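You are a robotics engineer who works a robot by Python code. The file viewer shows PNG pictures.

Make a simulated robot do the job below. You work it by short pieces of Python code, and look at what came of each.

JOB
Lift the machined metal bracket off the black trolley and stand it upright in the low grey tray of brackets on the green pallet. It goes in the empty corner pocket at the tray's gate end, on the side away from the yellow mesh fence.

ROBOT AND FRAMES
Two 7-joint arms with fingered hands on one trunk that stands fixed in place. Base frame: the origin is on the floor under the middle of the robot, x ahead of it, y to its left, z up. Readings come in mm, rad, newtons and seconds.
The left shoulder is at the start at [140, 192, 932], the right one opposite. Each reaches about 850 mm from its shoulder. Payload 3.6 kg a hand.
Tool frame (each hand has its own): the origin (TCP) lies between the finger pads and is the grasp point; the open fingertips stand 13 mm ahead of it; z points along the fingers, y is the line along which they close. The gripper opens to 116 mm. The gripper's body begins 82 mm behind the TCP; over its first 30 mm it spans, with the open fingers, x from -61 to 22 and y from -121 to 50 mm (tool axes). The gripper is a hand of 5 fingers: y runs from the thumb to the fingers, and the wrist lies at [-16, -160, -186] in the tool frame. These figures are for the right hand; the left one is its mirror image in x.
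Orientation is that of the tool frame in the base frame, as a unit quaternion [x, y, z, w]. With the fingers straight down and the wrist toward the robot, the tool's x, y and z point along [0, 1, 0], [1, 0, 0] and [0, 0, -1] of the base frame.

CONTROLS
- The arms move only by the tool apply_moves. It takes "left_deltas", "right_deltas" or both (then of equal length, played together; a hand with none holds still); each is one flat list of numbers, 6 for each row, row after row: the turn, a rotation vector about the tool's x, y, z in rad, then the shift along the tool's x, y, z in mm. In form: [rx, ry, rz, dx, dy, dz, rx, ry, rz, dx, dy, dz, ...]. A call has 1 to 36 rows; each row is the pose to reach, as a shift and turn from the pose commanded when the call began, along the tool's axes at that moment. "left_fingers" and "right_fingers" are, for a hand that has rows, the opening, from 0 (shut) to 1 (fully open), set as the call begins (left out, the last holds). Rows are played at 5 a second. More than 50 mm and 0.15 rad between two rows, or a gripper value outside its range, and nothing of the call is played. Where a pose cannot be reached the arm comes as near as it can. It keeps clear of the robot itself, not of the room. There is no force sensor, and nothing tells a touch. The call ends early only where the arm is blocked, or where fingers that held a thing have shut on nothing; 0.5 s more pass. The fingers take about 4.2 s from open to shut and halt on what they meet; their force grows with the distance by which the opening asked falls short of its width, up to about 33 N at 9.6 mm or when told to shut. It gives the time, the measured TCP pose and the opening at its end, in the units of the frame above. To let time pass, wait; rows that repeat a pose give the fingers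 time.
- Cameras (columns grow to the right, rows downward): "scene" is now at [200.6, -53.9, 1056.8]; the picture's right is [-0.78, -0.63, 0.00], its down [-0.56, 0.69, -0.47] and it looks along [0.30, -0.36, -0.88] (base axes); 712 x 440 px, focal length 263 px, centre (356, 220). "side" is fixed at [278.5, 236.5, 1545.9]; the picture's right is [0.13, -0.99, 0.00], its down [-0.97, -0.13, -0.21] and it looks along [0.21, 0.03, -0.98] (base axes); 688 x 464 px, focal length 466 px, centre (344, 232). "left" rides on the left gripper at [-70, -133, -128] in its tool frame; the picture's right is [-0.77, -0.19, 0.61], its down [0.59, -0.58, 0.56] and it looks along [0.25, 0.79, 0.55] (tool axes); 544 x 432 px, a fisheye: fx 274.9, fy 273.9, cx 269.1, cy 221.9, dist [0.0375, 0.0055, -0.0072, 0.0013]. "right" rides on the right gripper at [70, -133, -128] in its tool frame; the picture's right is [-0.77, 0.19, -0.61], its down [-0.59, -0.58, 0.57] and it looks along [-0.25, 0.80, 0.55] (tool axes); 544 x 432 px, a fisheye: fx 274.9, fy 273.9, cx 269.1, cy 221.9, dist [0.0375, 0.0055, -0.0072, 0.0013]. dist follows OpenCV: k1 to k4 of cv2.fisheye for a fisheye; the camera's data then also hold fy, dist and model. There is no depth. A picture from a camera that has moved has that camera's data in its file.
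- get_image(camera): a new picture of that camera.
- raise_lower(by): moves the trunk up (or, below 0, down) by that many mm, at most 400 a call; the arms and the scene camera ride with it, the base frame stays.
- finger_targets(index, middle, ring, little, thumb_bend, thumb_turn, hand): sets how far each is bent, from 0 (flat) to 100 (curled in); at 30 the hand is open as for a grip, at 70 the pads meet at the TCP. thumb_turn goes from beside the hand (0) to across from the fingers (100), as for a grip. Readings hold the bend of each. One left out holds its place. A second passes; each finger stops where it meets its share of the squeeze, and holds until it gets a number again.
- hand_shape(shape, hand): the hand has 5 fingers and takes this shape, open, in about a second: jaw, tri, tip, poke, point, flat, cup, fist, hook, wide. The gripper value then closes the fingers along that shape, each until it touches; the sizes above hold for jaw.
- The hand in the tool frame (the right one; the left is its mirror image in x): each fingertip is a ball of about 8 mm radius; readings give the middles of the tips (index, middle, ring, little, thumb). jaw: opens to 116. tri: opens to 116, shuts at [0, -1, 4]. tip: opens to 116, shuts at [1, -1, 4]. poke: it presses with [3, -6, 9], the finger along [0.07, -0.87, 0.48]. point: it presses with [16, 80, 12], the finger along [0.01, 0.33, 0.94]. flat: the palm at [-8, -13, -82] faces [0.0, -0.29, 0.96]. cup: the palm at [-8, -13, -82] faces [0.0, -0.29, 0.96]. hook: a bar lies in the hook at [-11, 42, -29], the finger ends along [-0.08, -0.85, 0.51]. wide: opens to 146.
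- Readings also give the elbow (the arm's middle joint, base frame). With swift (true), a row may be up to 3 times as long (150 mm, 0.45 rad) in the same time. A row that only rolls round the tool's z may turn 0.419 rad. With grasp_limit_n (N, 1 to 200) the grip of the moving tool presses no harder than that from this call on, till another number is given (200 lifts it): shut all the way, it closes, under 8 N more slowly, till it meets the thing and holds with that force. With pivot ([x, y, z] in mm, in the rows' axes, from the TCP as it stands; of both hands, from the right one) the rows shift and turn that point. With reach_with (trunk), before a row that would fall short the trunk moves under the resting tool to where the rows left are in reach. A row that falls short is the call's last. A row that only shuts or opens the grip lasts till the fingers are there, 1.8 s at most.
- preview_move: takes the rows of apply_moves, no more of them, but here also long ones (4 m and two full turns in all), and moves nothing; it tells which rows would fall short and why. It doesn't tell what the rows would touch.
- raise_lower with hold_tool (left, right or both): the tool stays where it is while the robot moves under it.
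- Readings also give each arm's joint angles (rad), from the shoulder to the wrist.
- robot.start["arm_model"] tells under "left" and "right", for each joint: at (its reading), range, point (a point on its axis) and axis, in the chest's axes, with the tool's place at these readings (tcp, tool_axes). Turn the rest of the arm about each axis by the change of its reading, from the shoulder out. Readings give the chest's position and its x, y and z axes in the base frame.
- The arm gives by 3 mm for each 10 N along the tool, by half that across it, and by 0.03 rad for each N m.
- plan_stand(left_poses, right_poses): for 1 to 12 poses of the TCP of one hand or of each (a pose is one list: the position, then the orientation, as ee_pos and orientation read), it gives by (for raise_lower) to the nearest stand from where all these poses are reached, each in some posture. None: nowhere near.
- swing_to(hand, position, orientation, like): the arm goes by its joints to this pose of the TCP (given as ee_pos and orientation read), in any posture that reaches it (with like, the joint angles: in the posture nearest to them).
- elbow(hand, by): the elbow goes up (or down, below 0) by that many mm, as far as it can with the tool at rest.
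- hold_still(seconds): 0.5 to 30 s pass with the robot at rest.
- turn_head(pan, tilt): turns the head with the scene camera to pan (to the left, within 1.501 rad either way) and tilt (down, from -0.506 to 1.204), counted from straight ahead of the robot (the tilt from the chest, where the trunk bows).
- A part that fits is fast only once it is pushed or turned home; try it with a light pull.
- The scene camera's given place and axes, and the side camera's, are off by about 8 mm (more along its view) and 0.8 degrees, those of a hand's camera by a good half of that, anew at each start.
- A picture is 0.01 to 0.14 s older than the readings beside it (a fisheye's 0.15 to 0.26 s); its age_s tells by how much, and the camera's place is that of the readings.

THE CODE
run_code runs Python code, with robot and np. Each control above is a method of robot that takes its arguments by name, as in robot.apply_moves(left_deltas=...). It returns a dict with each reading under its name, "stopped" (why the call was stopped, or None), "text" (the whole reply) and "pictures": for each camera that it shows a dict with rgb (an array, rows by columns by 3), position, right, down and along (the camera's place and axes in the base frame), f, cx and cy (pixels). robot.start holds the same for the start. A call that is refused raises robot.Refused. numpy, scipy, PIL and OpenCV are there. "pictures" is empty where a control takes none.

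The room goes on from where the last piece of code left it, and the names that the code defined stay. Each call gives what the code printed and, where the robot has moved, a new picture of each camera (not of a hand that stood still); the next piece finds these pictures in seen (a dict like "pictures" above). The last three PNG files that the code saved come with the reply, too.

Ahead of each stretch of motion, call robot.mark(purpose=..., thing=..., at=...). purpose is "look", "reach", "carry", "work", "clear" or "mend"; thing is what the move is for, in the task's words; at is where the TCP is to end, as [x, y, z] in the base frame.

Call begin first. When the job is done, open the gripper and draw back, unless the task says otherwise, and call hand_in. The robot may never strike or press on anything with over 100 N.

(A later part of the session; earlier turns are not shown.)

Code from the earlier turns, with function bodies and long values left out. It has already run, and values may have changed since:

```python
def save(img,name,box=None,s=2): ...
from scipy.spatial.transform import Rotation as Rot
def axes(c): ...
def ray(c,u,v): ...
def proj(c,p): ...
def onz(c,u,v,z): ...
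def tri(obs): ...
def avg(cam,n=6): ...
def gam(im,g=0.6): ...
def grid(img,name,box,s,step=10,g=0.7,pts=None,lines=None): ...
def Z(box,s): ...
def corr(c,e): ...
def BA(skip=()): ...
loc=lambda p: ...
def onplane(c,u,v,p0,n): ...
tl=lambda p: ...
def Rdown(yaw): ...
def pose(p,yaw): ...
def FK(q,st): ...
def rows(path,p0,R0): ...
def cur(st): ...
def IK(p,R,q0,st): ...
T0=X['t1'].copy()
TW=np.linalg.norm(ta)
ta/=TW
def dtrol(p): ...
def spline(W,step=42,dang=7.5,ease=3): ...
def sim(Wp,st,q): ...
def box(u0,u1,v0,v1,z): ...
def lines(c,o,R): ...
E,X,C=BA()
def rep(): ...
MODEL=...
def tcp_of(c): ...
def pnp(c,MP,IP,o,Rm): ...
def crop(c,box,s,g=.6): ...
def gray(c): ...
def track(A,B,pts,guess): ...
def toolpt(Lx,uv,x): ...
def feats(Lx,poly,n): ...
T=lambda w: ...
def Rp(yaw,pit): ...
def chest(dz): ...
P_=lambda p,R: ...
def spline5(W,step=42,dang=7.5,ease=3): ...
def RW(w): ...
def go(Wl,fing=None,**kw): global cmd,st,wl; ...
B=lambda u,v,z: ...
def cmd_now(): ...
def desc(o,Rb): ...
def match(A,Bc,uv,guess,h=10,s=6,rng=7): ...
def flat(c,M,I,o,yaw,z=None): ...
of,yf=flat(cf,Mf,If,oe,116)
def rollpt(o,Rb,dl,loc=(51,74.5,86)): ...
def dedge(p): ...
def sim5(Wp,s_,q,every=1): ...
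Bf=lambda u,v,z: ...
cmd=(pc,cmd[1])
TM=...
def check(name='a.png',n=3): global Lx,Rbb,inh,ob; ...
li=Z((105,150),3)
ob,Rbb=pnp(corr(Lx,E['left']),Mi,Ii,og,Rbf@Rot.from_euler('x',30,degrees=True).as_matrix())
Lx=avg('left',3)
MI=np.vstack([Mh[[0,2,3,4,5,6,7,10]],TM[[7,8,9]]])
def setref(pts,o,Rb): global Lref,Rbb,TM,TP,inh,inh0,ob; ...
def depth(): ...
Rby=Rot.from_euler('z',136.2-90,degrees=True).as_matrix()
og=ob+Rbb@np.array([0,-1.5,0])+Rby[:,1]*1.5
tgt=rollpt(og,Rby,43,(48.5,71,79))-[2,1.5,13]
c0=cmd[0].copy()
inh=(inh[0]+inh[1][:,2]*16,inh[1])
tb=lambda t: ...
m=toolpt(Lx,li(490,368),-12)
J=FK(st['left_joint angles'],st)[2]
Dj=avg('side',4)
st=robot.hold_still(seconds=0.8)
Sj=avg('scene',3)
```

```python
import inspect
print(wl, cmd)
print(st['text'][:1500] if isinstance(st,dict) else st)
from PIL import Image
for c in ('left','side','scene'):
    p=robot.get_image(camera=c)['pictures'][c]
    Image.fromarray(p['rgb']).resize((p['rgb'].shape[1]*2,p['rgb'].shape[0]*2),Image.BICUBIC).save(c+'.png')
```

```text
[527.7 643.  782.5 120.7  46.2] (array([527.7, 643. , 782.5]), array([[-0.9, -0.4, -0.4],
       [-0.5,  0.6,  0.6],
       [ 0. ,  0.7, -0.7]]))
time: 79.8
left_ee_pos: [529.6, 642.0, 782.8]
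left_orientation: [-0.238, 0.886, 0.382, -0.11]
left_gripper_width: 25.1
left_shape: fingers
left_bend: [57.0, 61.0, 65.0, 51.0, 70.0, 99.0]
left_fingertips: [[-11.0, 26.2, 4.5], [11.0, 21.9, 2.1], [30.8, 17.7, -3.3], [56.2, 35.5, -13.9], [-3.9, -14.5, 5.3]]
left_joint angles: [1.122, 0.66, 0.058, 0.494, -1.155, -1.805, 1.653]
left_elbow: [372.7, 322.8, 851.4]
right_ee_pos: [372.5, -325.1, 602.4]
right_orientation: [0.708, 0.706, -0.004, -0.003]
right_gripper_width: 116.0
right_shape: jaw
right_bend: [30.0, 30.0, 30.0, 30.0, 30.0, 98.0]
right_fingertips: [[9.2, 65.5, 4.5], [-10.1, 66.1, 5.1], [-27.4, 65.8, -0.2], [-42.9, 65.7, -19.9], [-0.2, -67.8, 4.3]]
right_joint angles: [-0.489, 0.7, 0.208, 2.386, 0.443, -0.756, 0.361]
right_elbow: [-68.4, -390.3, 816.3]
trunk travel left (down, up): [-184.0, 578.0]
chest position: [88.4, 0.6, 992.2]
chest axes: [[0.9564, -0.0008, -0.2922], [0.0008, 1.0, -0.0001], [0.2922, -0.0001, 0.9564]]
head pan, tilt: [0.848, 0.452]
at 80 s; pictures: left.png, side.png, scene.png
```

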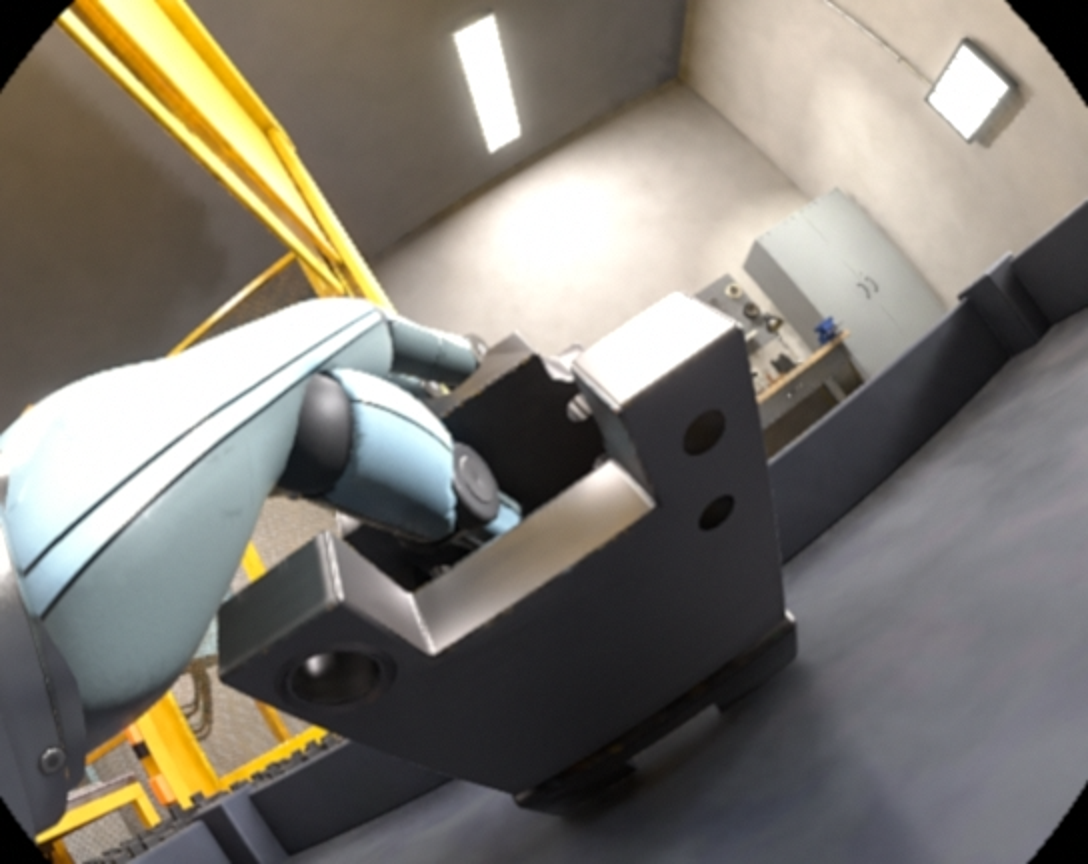

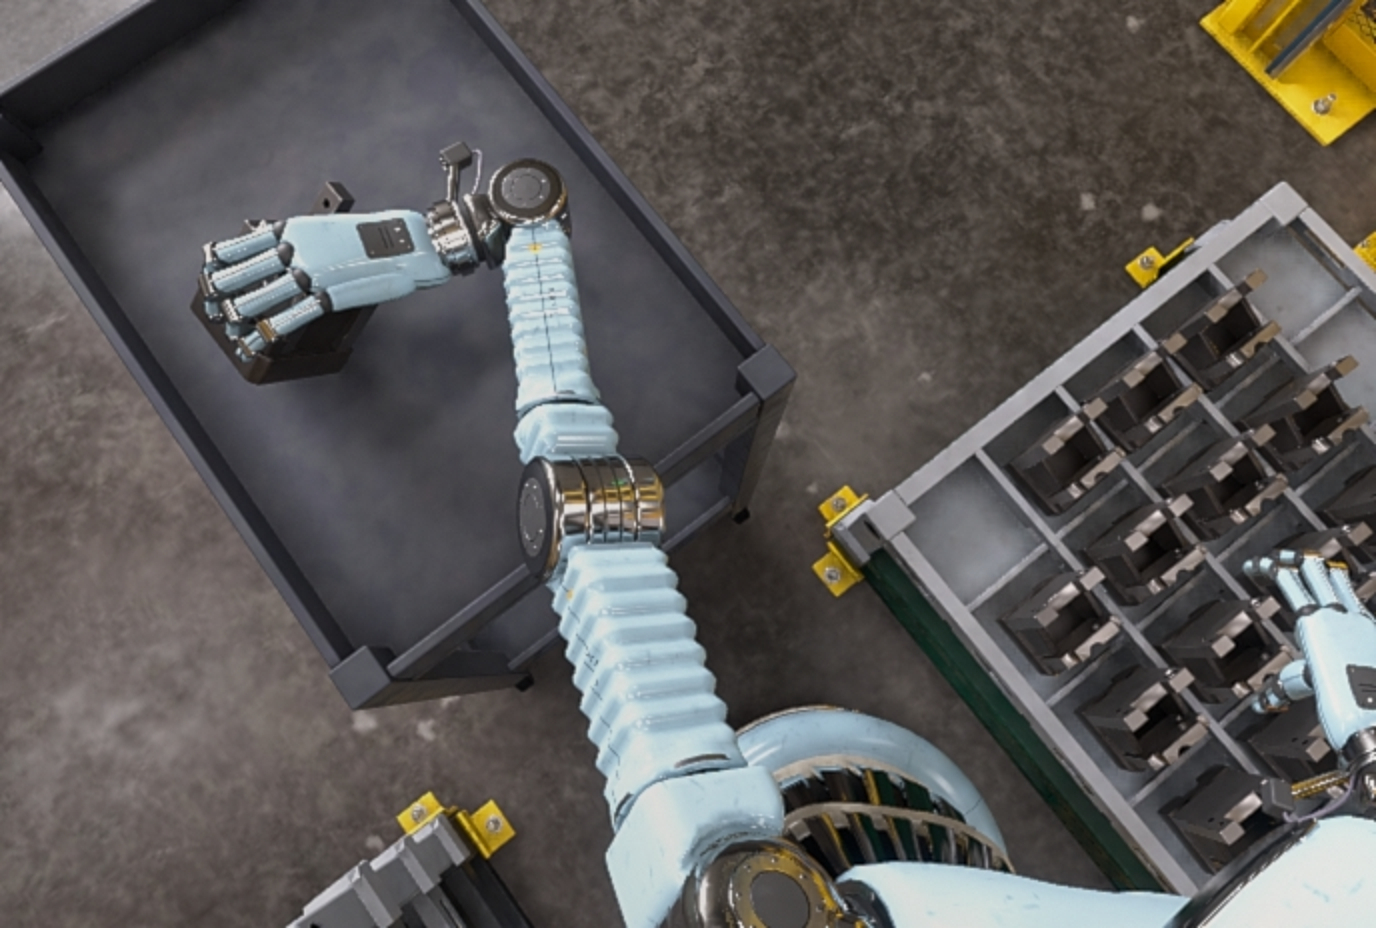

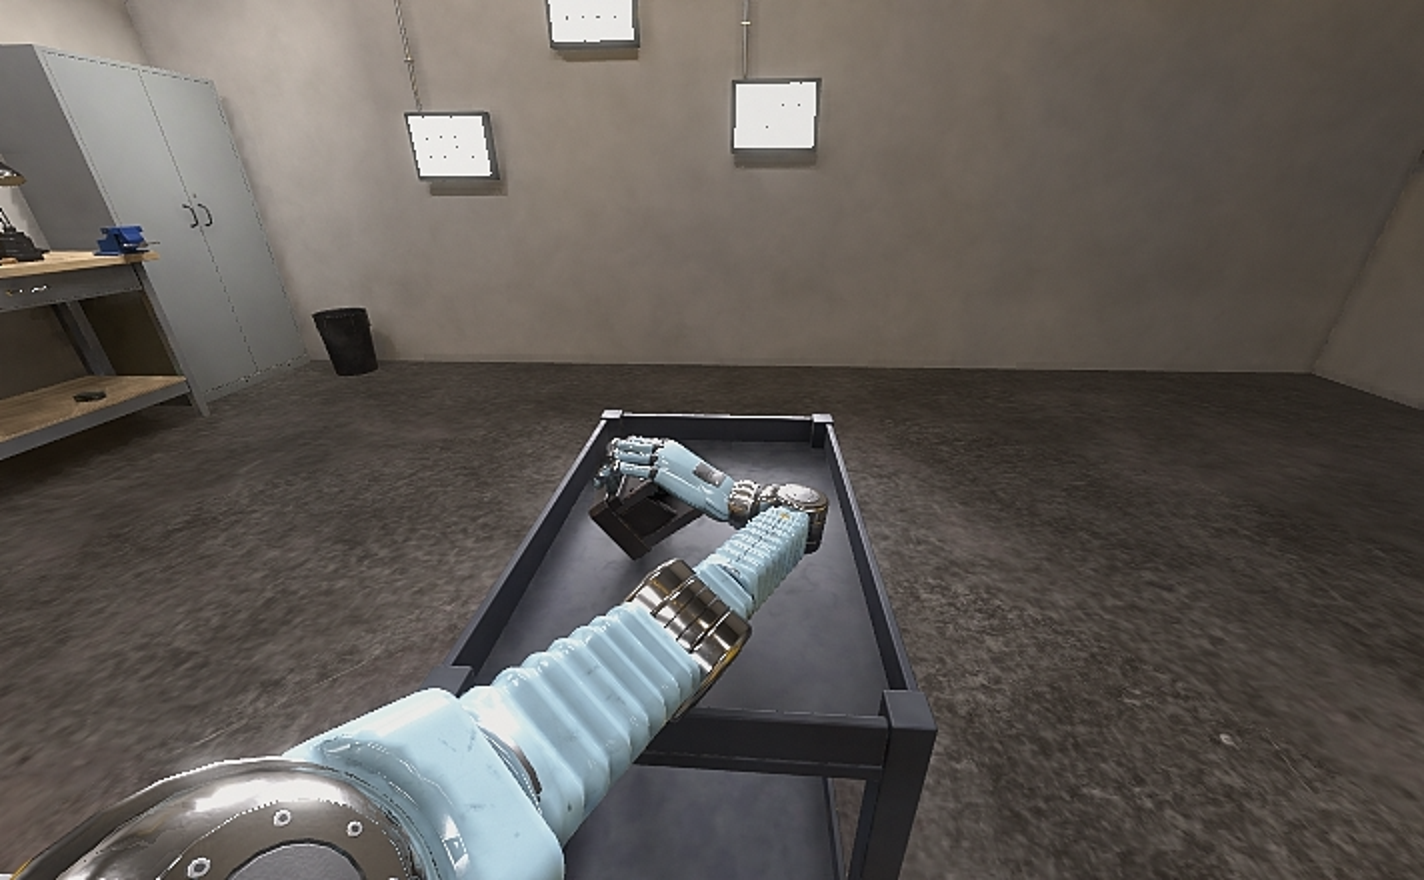

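```python
Lref=Lx;TP=proj(corr(Lx,E['left']),TM@Rbb.T+ob);inh0=inh
np.set_printoptions(precision=2,suppress=True)
def pv(W):
    pth=[(np.array(w[:3]),RW(w)) for w in W]
    print(robot.preview_move(left_deltas=rows(pth,*cmd))['text'][:900])
for tgt in ([527.7,643,815,120.7,53],[525,638,815,118,54],[527.7,643,825,120.7,56]):
    W=np.linspace(wl,tgt,9)[1:];pv(W)
    sim5(W,chest(53),st['left_joint angles'],every=4)
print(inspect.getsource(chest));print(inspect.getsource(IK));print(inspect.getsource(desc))
print({k:v['range'] for k,v in enumerate(robot.start['arm_model']['left']['joints'])} if 'joints' in robot.start['arm_model']['left'] else robot.start['arm_model']['left'])
```

```text
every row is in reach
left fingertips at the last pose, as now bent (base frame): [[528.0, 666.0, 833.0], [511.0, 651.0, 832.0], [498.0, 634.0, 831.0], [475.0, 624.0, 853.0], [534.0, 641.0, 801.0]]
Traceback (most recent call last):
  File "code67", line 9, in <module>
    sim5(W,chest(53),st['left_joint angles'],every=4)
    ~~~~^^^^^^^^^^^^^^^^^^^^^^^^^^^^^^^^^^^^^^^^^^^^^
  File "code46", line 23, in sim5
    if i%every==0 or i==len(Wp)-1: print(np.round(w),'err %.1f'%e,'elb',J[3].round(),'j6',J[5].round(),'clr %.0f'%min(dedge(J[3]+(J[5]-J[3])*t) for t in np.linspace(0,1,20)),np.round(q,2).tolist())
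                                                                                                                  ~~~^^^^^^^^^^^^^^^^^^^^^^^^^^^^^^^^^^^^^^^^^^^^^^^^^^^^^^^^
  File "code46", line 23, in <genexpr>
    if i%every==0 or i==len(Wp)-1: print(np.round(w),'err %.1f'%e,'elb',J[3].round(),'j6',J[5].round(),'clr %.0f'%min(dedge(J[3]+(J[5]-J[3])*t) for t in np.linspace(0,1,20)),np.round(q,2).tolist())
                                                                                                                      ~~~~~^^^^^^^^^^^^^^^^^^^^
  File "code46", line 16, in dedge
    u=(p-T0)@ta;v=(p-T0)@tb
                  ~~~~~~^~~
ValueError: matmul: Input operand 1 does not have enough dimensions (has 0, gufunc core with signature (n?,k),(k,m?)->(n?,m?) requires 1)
at 80 s; pictures: scene, side
```

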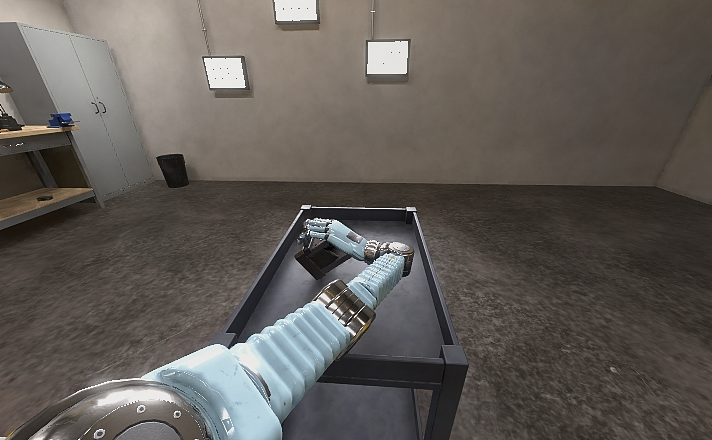

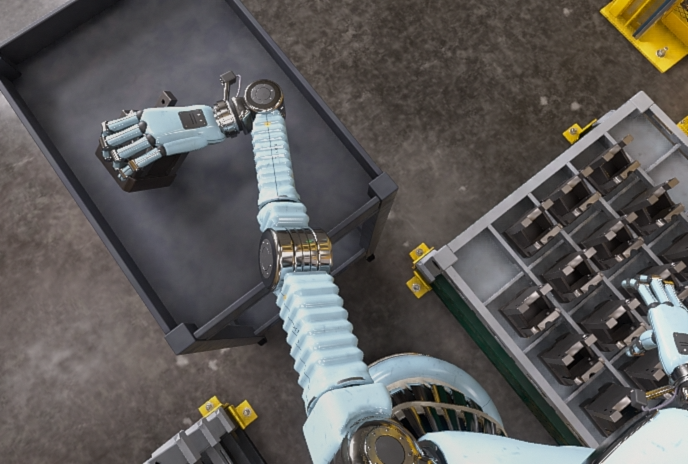

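```python
TB_=np.array([.7071,.7071,0])
def dedge(p):
    u=(p-T0)@ta;v=(p-T0)@TB_
    dn=np.linalg.norm([max(-u,u-TW,0),max(-v,v-20,0),max(p[2]-742,0)]);dr=np.linalg.norm([max(TW-20-u,u-TW,0),max(-v,v-800,0),max(p[2]-742,0)])
    return min(dn,dr)
print(TW)
W=spline5([wl,[529,641,794,120.7,49.5],[530,640,807,120.7,53]],step=3,dang=2,ease=1)
print(len(W));pv(W);sim5(W,chest(53),st['left_joint angles'],every=3)
t=robot.preview_move(left_deltas=rows([(np.array(w[:3]),RW(w)) for w in W],*cmd))['text']
if t.startswith('every row'):
    robot.mark(purpose='carry',thing='machined metal bracket',at=[530,640,807])
    go(W);check()
```

```text
474.2467555776903
10
every row is in reach
left fingertips at the last pose, as now bent (base frame): [[530.0, 663.0, 825.0], [514.0, 647.0, 824.0], [500.0, 631.0, 823.0], [477.0, 621.0, 845.0], [536.0, 638.0, 793.0]]
[528. 643. 784. 121.  47.] err 0.0 elb [370. 329. 844.] j6 [639. 423. 796.] clr 95 [1.1, 0.67, 0.07, 0.56, -1.15, -1.82, 1.63]
[529. 641. 792. 121.  49.] err 0.0 elb [371. 328. 845.] j6 [640. 422. 794.] clr 96 [1.11, 0.67, 0.04, 0.55, -1.17, -1.83, 1.63]
[530. 640. 800. 121.  51.] err 0.0 elb [372. 328. 847.] j6 [641. 421. 792.] clr 96 [1.11, 0.67, 0.02, 0.53, -1.2, -1.83, 1.63]
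[530. 640. 807. 121.  53.] err 0.0 elb [373. 328. 848.] j6 [641. 421. 791.] clr 96 [1.12, 0.67, 0.01, 0.52, -1.21, -1.84, 1.63]
{'stopped': None, 'time': 82.2, 'left_ee_pos': [528.2, 645.6, 794.7], 'left_orientation': [-0.229, 0.865, 0.428, -0.13], 'left_gripper_width': 25.3, 'left_shape': 'fingers', 'left_bend': [65.0, 70.0, 72.0, 51.0, 69.0, 98.0], 'left_fingertips': [[-10.4, 15.2, 4.0], [12.2, 11.1, -0.9], [30.9, 5.3, -7.3], [56.2, 35.5, -13.9], [-4.2, -24.4, 7.1]], 'left_joint angles': [1.126, 0.665, -0.002, 0.45, -1.206, -1.815, 1.662], 'left_elbow': [374.4, 323.4, 852.5], "left joints allow a turn about the tool's z of": [2.967, 0.0], 'chest position': [91.3, 2.6, 992.6]}
cost 20.8 sag [ -1.14   4.95 -13.54] rot [-0.27  0.63  1.38] TCP in bracket [48.78 85.75 58.14] turn in hand [-8.2   2.25  0.81]
tips [[62.8, 98.4, 57.6], [39.3, 99.2, 56.9], [18.8, 97.6, 58.5], [-0.4, 132.5, 61.0], [49.3, 61.1, 50.7]]
bracket yaw 138.9  v-slope 51.4  u-slope 0.1 corner z [761.16 688.88 689.14 761.41] [502.9  603.17 690.06]
at 82 s; pictures: scene, left, side, a.png
```

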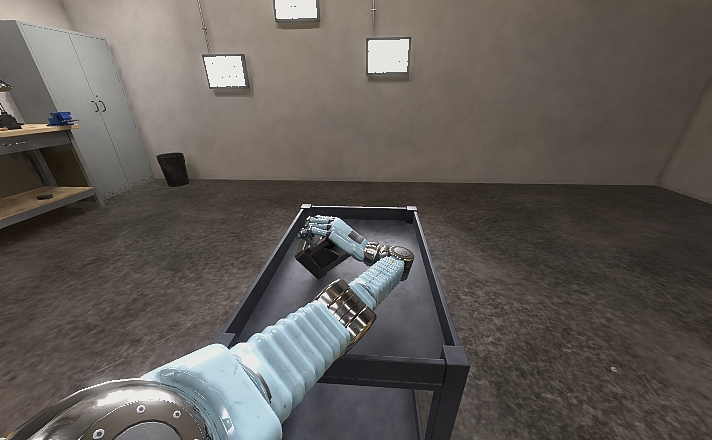

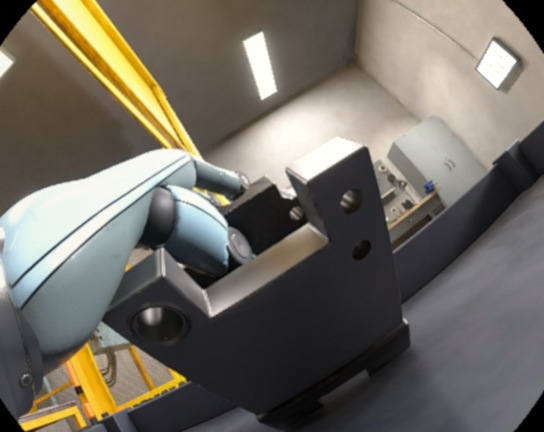

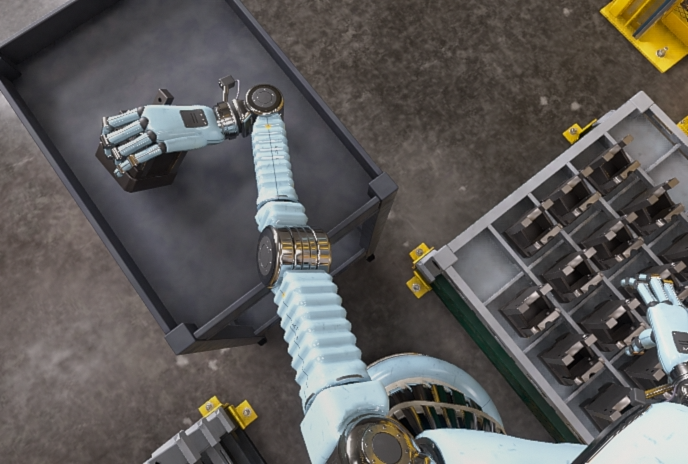

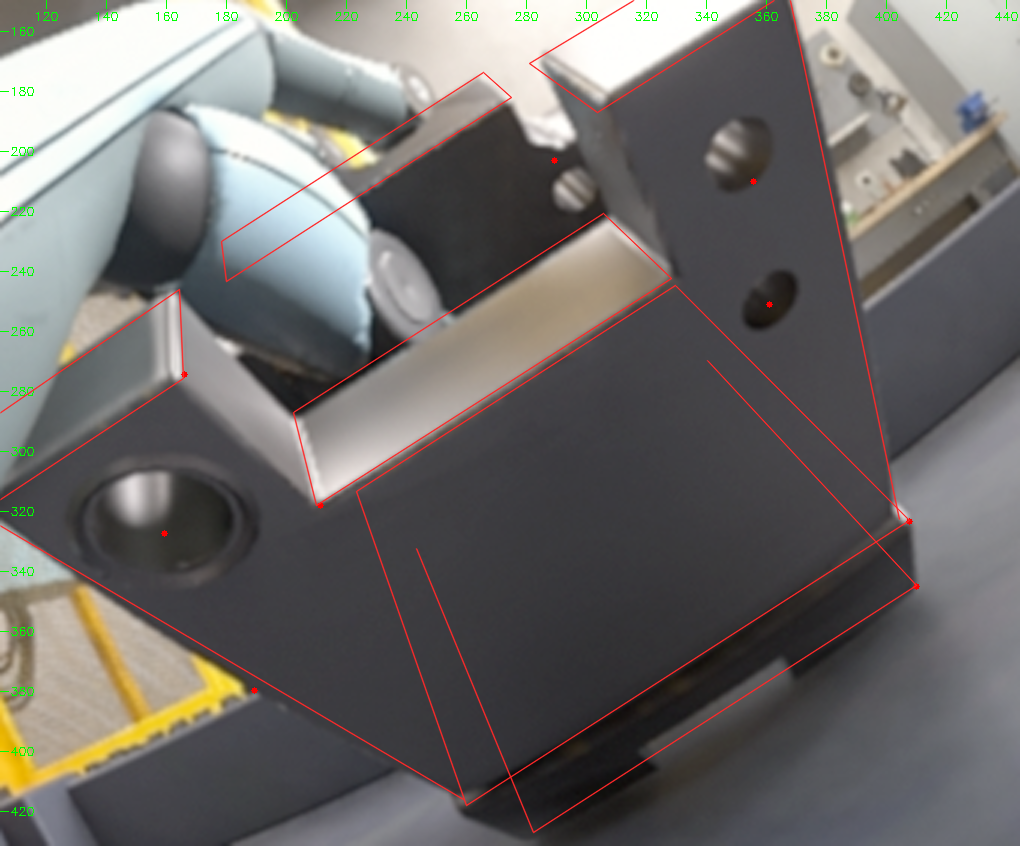

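```python
def gochk(W,**kw):
    t=robot.preview_move(left_deltas=rows([(np.array(w[:3]),RW(w)) for w in W],*cmd))['text']
    if t.startswith('every row'): go(W,**kw);return True
    print(t);return False
W=spline5([wl,[534,636.5,827,120.7,59.5]],step=3,dang=2,ease=1)
print(len(W));sim5(W,chest(53),st['left_joint angles'],every=4)
robot.mark(purpose='carry',thing='machined metal bracket',at=[534,636.5,827])
if gochk(W):
    check();print(FK(np.array(st['left_joint angles']),st)[2][5])
```

```text
8
[530. 640. 808. 121.  53.] err 0.0 elb [374. 328. 849.] j6 [642. 421. 791.] clr 95 [1.12, 0.67, -0.0, 0.51, -1.21, -1.84, 1.64]
[533. 638. 820. 121.  57.] err 0.0 elb [378. 325. 853.] j6 [643. 420. 786.] clr 92 [1.14, 0.67, -0.03, 0.46, -1.25, -1.85, 1.65]
[534. 636. 827. 121.  60.] err 0.0 elb [381. 323. 857.] j6 [644. 420. 784.] clr 90 [1.16, 0.67, -0.05, 0.42, -1.27, -1.85, 1.67]
{'stopped': None, 'time': 84.3, 'left_ee_pos': [533.9, 641.4, 817.2], 'left_orientation': [-0.224, 0.842, 0.472, -0.135], 'left_gripper_width': 23.0, 'left_shape': 'fingers', 'left_bend': [67.0, 74.0, 76.0, 51.0, 61.0, 98.0], 'left_fingertips': [[-9.7, 12.7, 3.3], [12.2, 1.6, -6.7], [30.4, -4.7, -11.5], [56.2, 35.5, -13.9], [-4.2, -24.4, 7.1]], 'left_joint angles': [1.175, 0.667, -0.065, 0.361, -1.248, -1.827, 1.698], 'left_elbow': [384.8, 319.1, 862.4], "left joints allow a turn about the tool's z of": [0.0, 0.0], 'chest position': [91.0, 2.6, 991.7]}
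cost 46.0 sag [  0.01   4.23 -11.94] rot [0.64 0.22 0.86] TCP in bracket [44.71 70.14 43.9 ] turn in hand [11.59 -1.52  2.96]
tips [[57.6, 79.1, 39.4], [32.3, 76.0, 46.9], [12.6, 74.9, 49.0], [-2.8, 117.6, 33.9], [44.0, 44.4, 45.2]]
bracket yaw 159.8  v-slope 75.1  u-slope 6.2 corner z [820.17 730.77 741.72 831.12] [490.09 633.27 732.22]
[642.3  423.32 777.14]
at 84 s; pictures: scene, left, side, a.png
```

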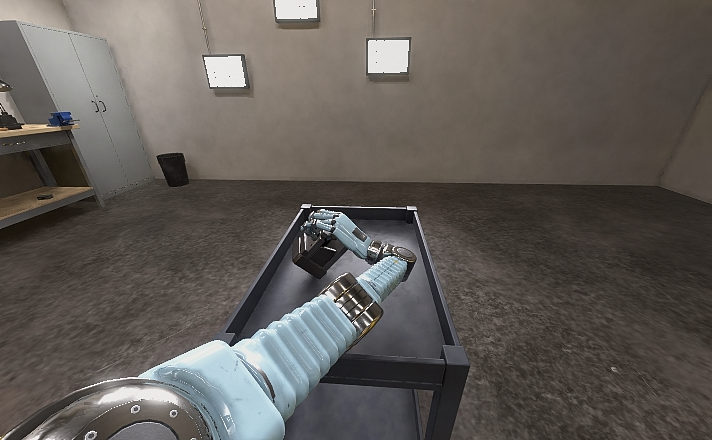

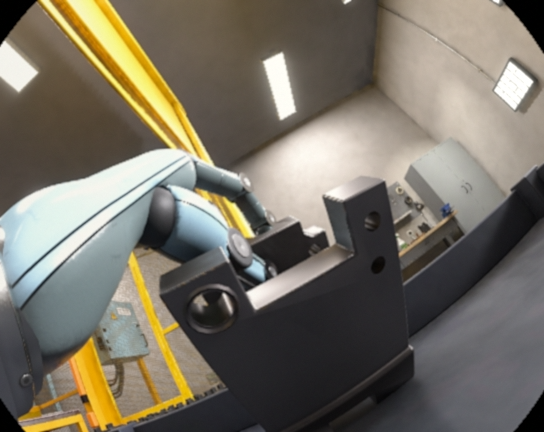

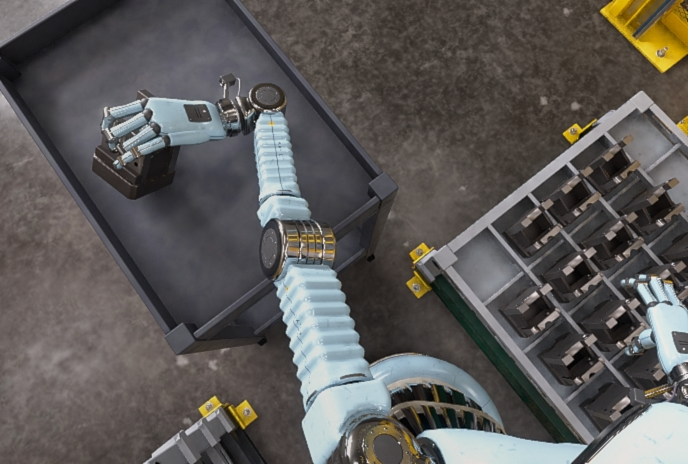

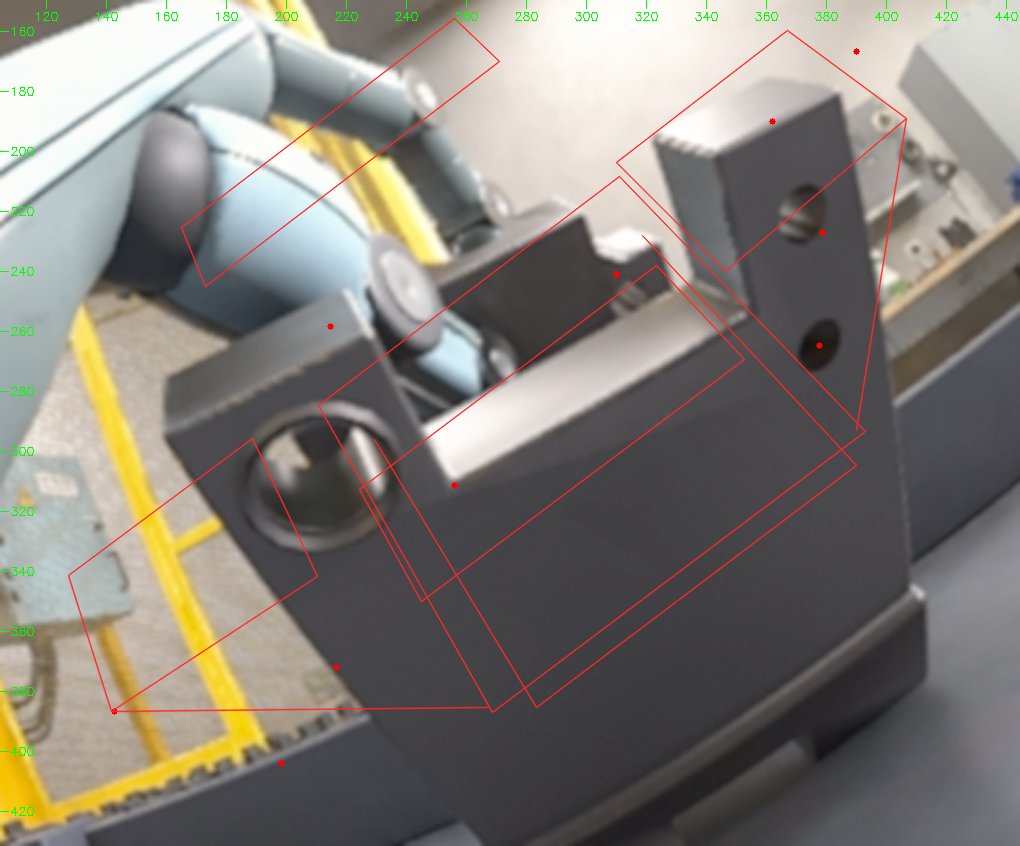

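```python
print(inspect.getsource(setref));print(MI);print(li);print(TM);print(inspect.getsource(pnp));print(MODEL)
Lx=avg('left',4)
grid(Lx['rgb'],'a.png',(105,150,445,432),4,20,g=0.7)
S=avg('side',4);grid(S['rgb'],'b.png',(70,60,310,220),5,20,g=0.6)
C=avg('scene',4);grid(C['rgb'],'c.png',(270,195,430,305),8,10,g=0.6)
print(robot.get_image(camera='left')['text'])
```

```text
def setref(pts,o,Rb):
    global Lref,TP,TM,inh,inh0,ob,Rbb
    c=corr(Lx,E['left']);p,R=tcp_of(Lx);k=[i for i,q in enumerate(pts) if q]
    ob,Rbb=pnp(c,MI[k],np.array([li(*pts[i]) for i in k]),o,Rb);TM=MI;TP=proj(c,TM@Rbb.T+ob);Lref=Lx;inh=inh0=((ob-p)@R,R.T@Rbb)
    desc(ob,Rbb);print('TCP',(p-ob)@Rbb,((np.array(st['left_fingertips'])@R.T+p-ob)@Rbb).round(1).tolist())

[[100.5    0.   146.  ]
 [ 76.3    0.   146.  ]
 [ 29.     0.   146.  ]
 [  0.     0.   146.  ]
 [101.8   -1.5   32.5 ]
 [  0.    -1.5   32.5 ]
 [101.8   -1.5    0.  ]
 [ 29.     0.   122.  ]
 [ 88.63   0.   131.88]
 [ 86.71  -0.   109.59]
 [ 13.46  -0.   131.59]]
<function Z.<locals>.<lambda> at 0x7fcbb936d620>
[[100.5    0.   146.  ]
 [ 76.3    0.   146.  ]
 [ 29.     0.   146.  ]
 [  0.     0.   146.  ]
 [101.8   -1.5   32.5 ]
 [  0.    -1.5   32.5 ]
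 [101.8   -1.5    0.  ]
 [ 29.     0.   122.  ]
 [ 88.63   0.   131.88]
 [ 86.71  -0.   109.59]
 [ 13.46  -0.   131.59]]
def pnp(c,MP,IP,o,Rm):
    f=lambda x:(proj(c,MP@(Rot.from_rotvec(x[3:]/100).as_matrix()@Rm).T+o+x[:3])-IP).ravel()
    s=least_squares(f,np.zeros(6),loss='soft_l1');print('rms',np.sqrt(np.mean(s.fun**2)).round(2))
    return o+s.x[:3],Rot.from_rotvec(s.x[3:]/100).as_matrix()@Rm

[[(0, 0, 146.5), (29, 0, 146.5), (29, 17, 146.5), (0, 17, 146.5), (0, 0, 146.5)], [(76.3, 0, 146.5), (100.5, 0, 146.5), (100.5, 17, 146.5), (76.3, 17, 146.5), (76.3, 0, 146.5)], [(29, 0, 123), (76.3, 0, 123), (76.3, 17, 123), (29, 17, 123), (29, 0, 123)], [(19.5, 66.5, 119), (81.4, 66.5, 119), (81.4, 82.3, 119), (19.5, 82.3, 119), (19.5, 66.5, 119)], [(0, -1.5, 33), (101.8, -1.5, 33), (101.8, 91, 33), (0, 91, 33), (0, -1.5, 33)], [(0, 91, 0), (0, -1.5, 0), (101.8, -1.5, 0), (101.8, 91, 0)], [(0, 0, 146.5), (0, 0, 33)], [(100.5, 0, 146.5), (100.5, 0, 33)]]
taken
at 84 s; pictures: a.png, b.png, c.png
```

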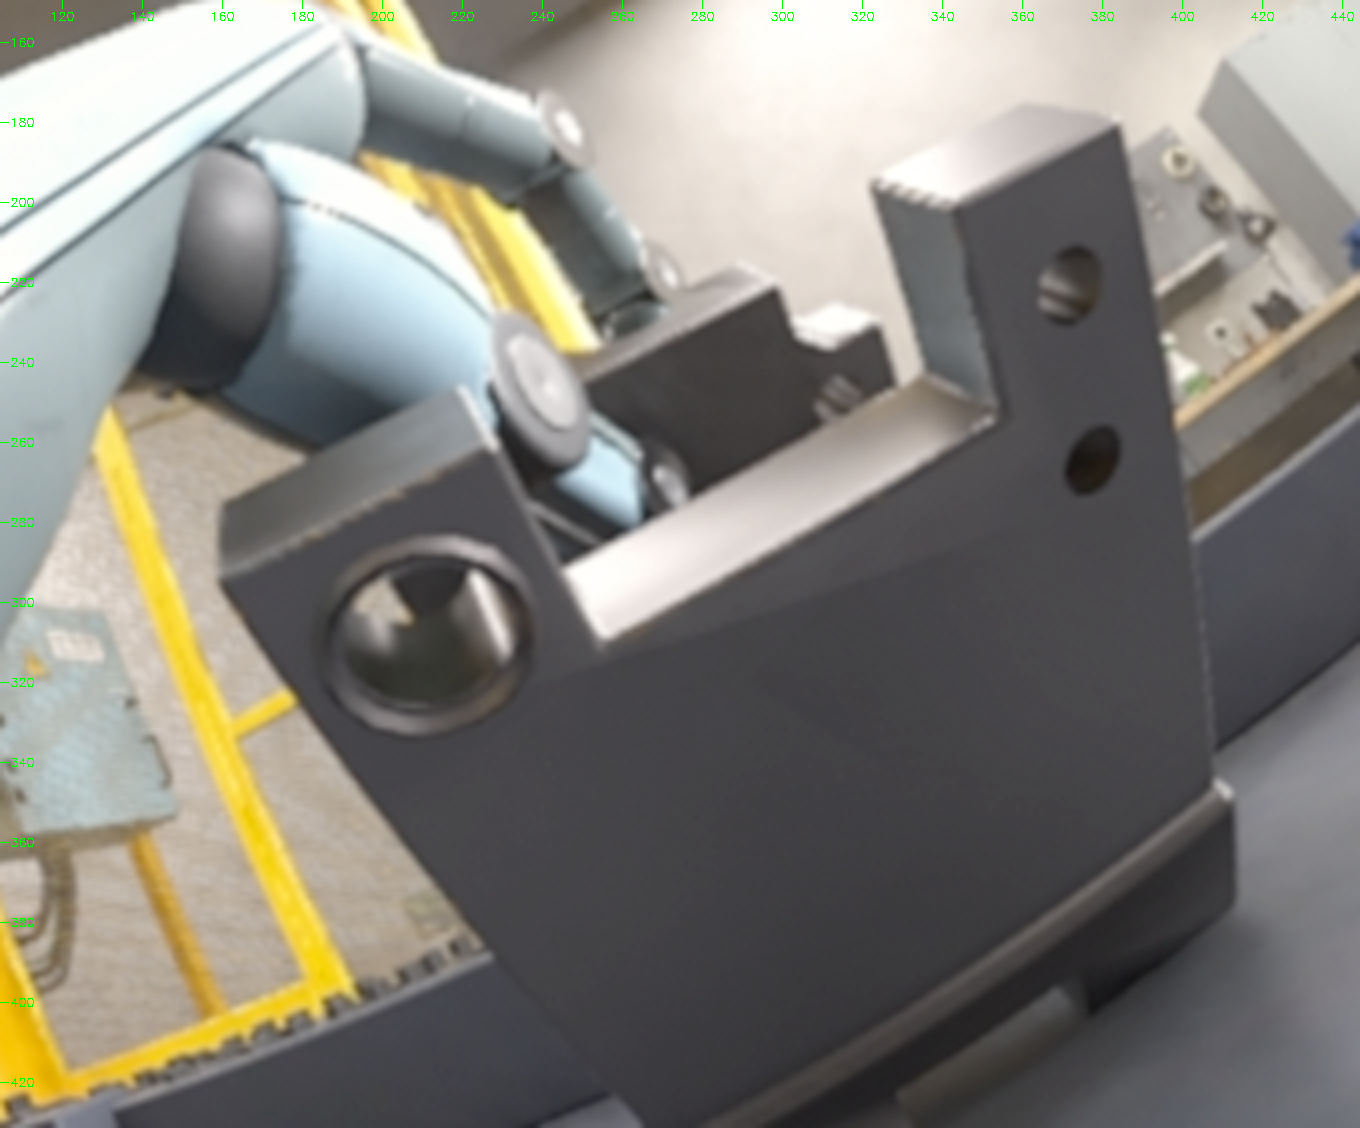

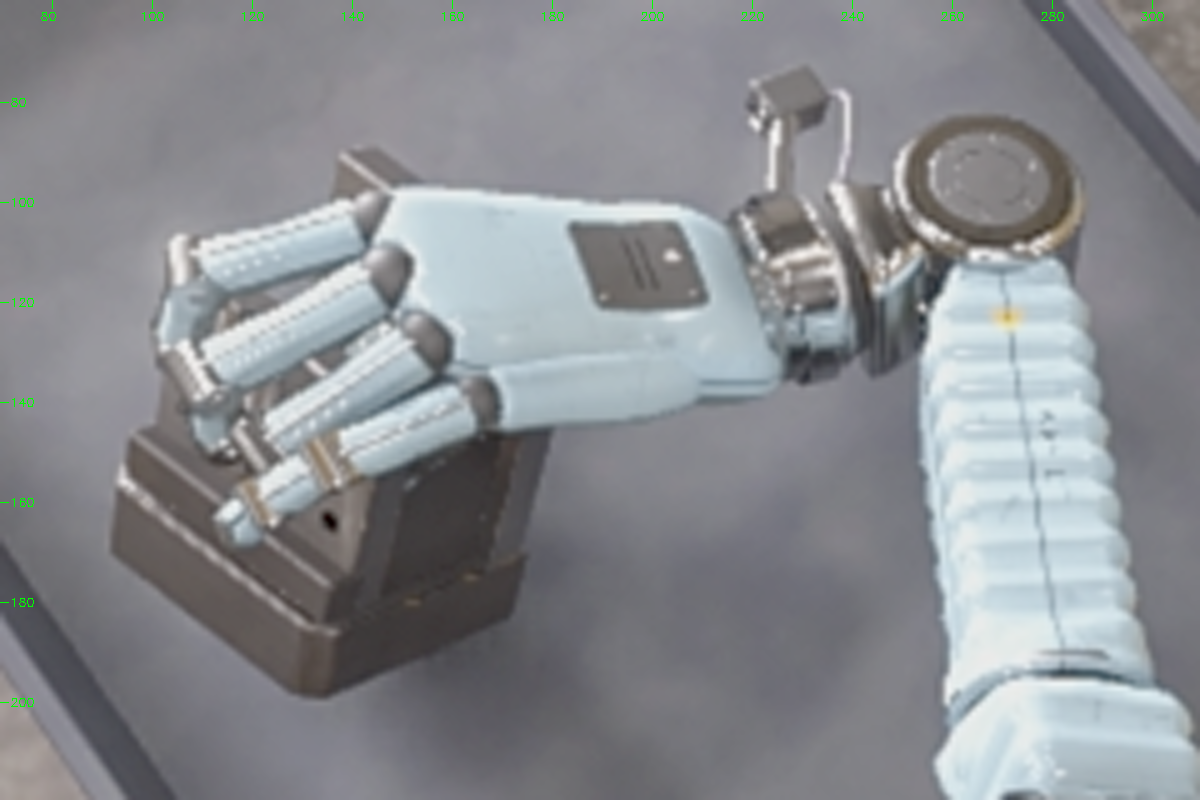

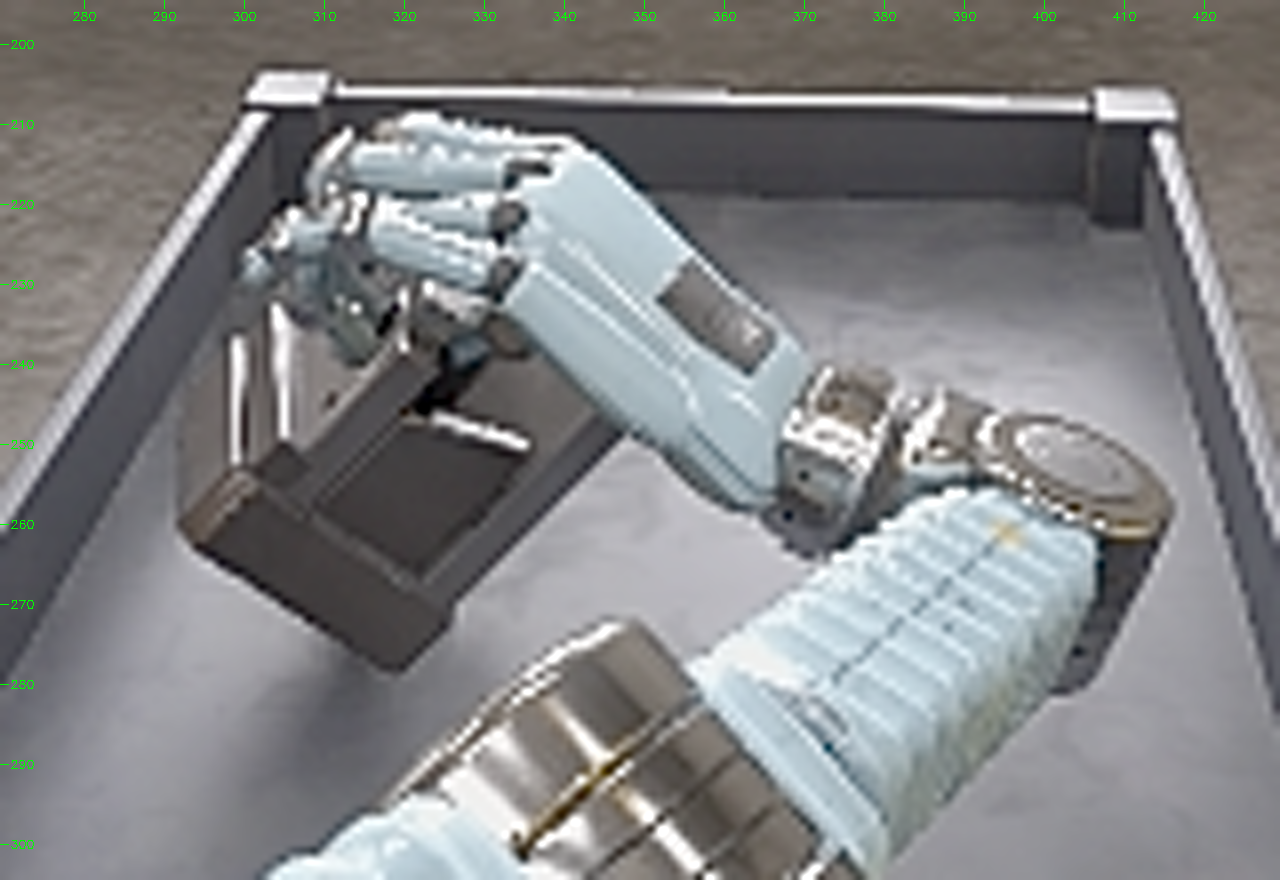

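```python
li=Z((105,150,445,432),4)
pts=[(1118,122),(958,208),(497,452),(218,578),(1232,795),None,(1238,905),(600,652),(1070,284),(1092,459),(426,633)]
R0_=Rot.from_euler('z',150-90,degrees=True).as_matrix()@Rot.from_euler('x',40,degrees=True).as_matrix()
setref(pts,np.array([502,603,690.]),R0_)
c=corr(Lx,E['left'])
grid(Lx['rgb'],'a.png',(105,150,445,432),3,20,g=0.7,lines=lines(c,ob,Rbb))
grid(S['rgb'],'b.png',(70,60,310,220),5,20,g=0.6,lines=lines(corr(S,E['side']),ob,Rbb))
grid(C['rgb'],'c.png',(270,195,430,305),8,10,g=0.6,lines=lines(corr(C,E['scene']),ob,Rbb))
print(st['text'])
```

```text
rms 1.64
bracket yaw 147.9  v-slope 44.6  u-slope -0.4 corner z [754.1  689.12 688.46 753.45] [504.17 601.46 690.17]
TCP [48.3  84.62 92.39] [[61.3, 93.7, 96.2], [35.2, 89.0, 95.0], [15.7, 88.5, 91.6], [1.8, 133.9, 97.3], [48.8, 61.9, 80.2]]
time: 84.3
left_ee_pos: [533.9, 641.4, 817.2]
left_orientation: [-0.224, 0.842, 0.472, -0.135]
left_gripper_width: 23.0
left_shape: fingers
left_bend: [67.0, 74.0, 76.0, 51.0, 61.0, 98.0]
left_fingertips: [[-9.7, 12.7, 3.3], [12.2, 1.6, -6.7], [30.4, -4.7, -11.5], [56.2, 35.5, -13.9], [-4.2, -24.4, 7.1]]
left_joint angles: [1.175, 0.667, -0.065, 0.361, -1.248, -1.827, 1.698]
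left_elbow: [384.8, 319.1, 862.4]
right_ee_pos: [376.1, -322.8, 602.8]
right_orientation: [0.708, 0.706, -0.006, -0.002]
right_gripper_width: 116.0
right_shape: jaw
right_bend: [30.0, 30.0, 30.0, 30.0, 30.0, 98.0]
right_fingertips: [[9.2, 65.5, 4.5], [-10.1, 66.1, 5.1], [-27.4, 65.8, -0.2], [-42.9, 65.7, -19.9], [-0.2, -67.8, 4.3]]
right_joint angles: [-0.49, 0.7, 0.213, 2.389, 0.445, -0.756, 0.363]
right_elbow: [-69.0, -388.8, 816.1]
left joints allow a turn about the tool's z of: [0.0, 0.0]
trunk travel left (down, up): [-184.0, 578.0]
chest position: [91.0, 2.6, 991.7]
chest axes: [[0.9552, -0.0002, -0.296], [-0.0007, 1.0, -0.0031], [0.296, 0.0032, 0.9552]]
head pan, tilt: [0.848, 0.452]
at 84 s; pictures: a.png, b.png, c.png
```

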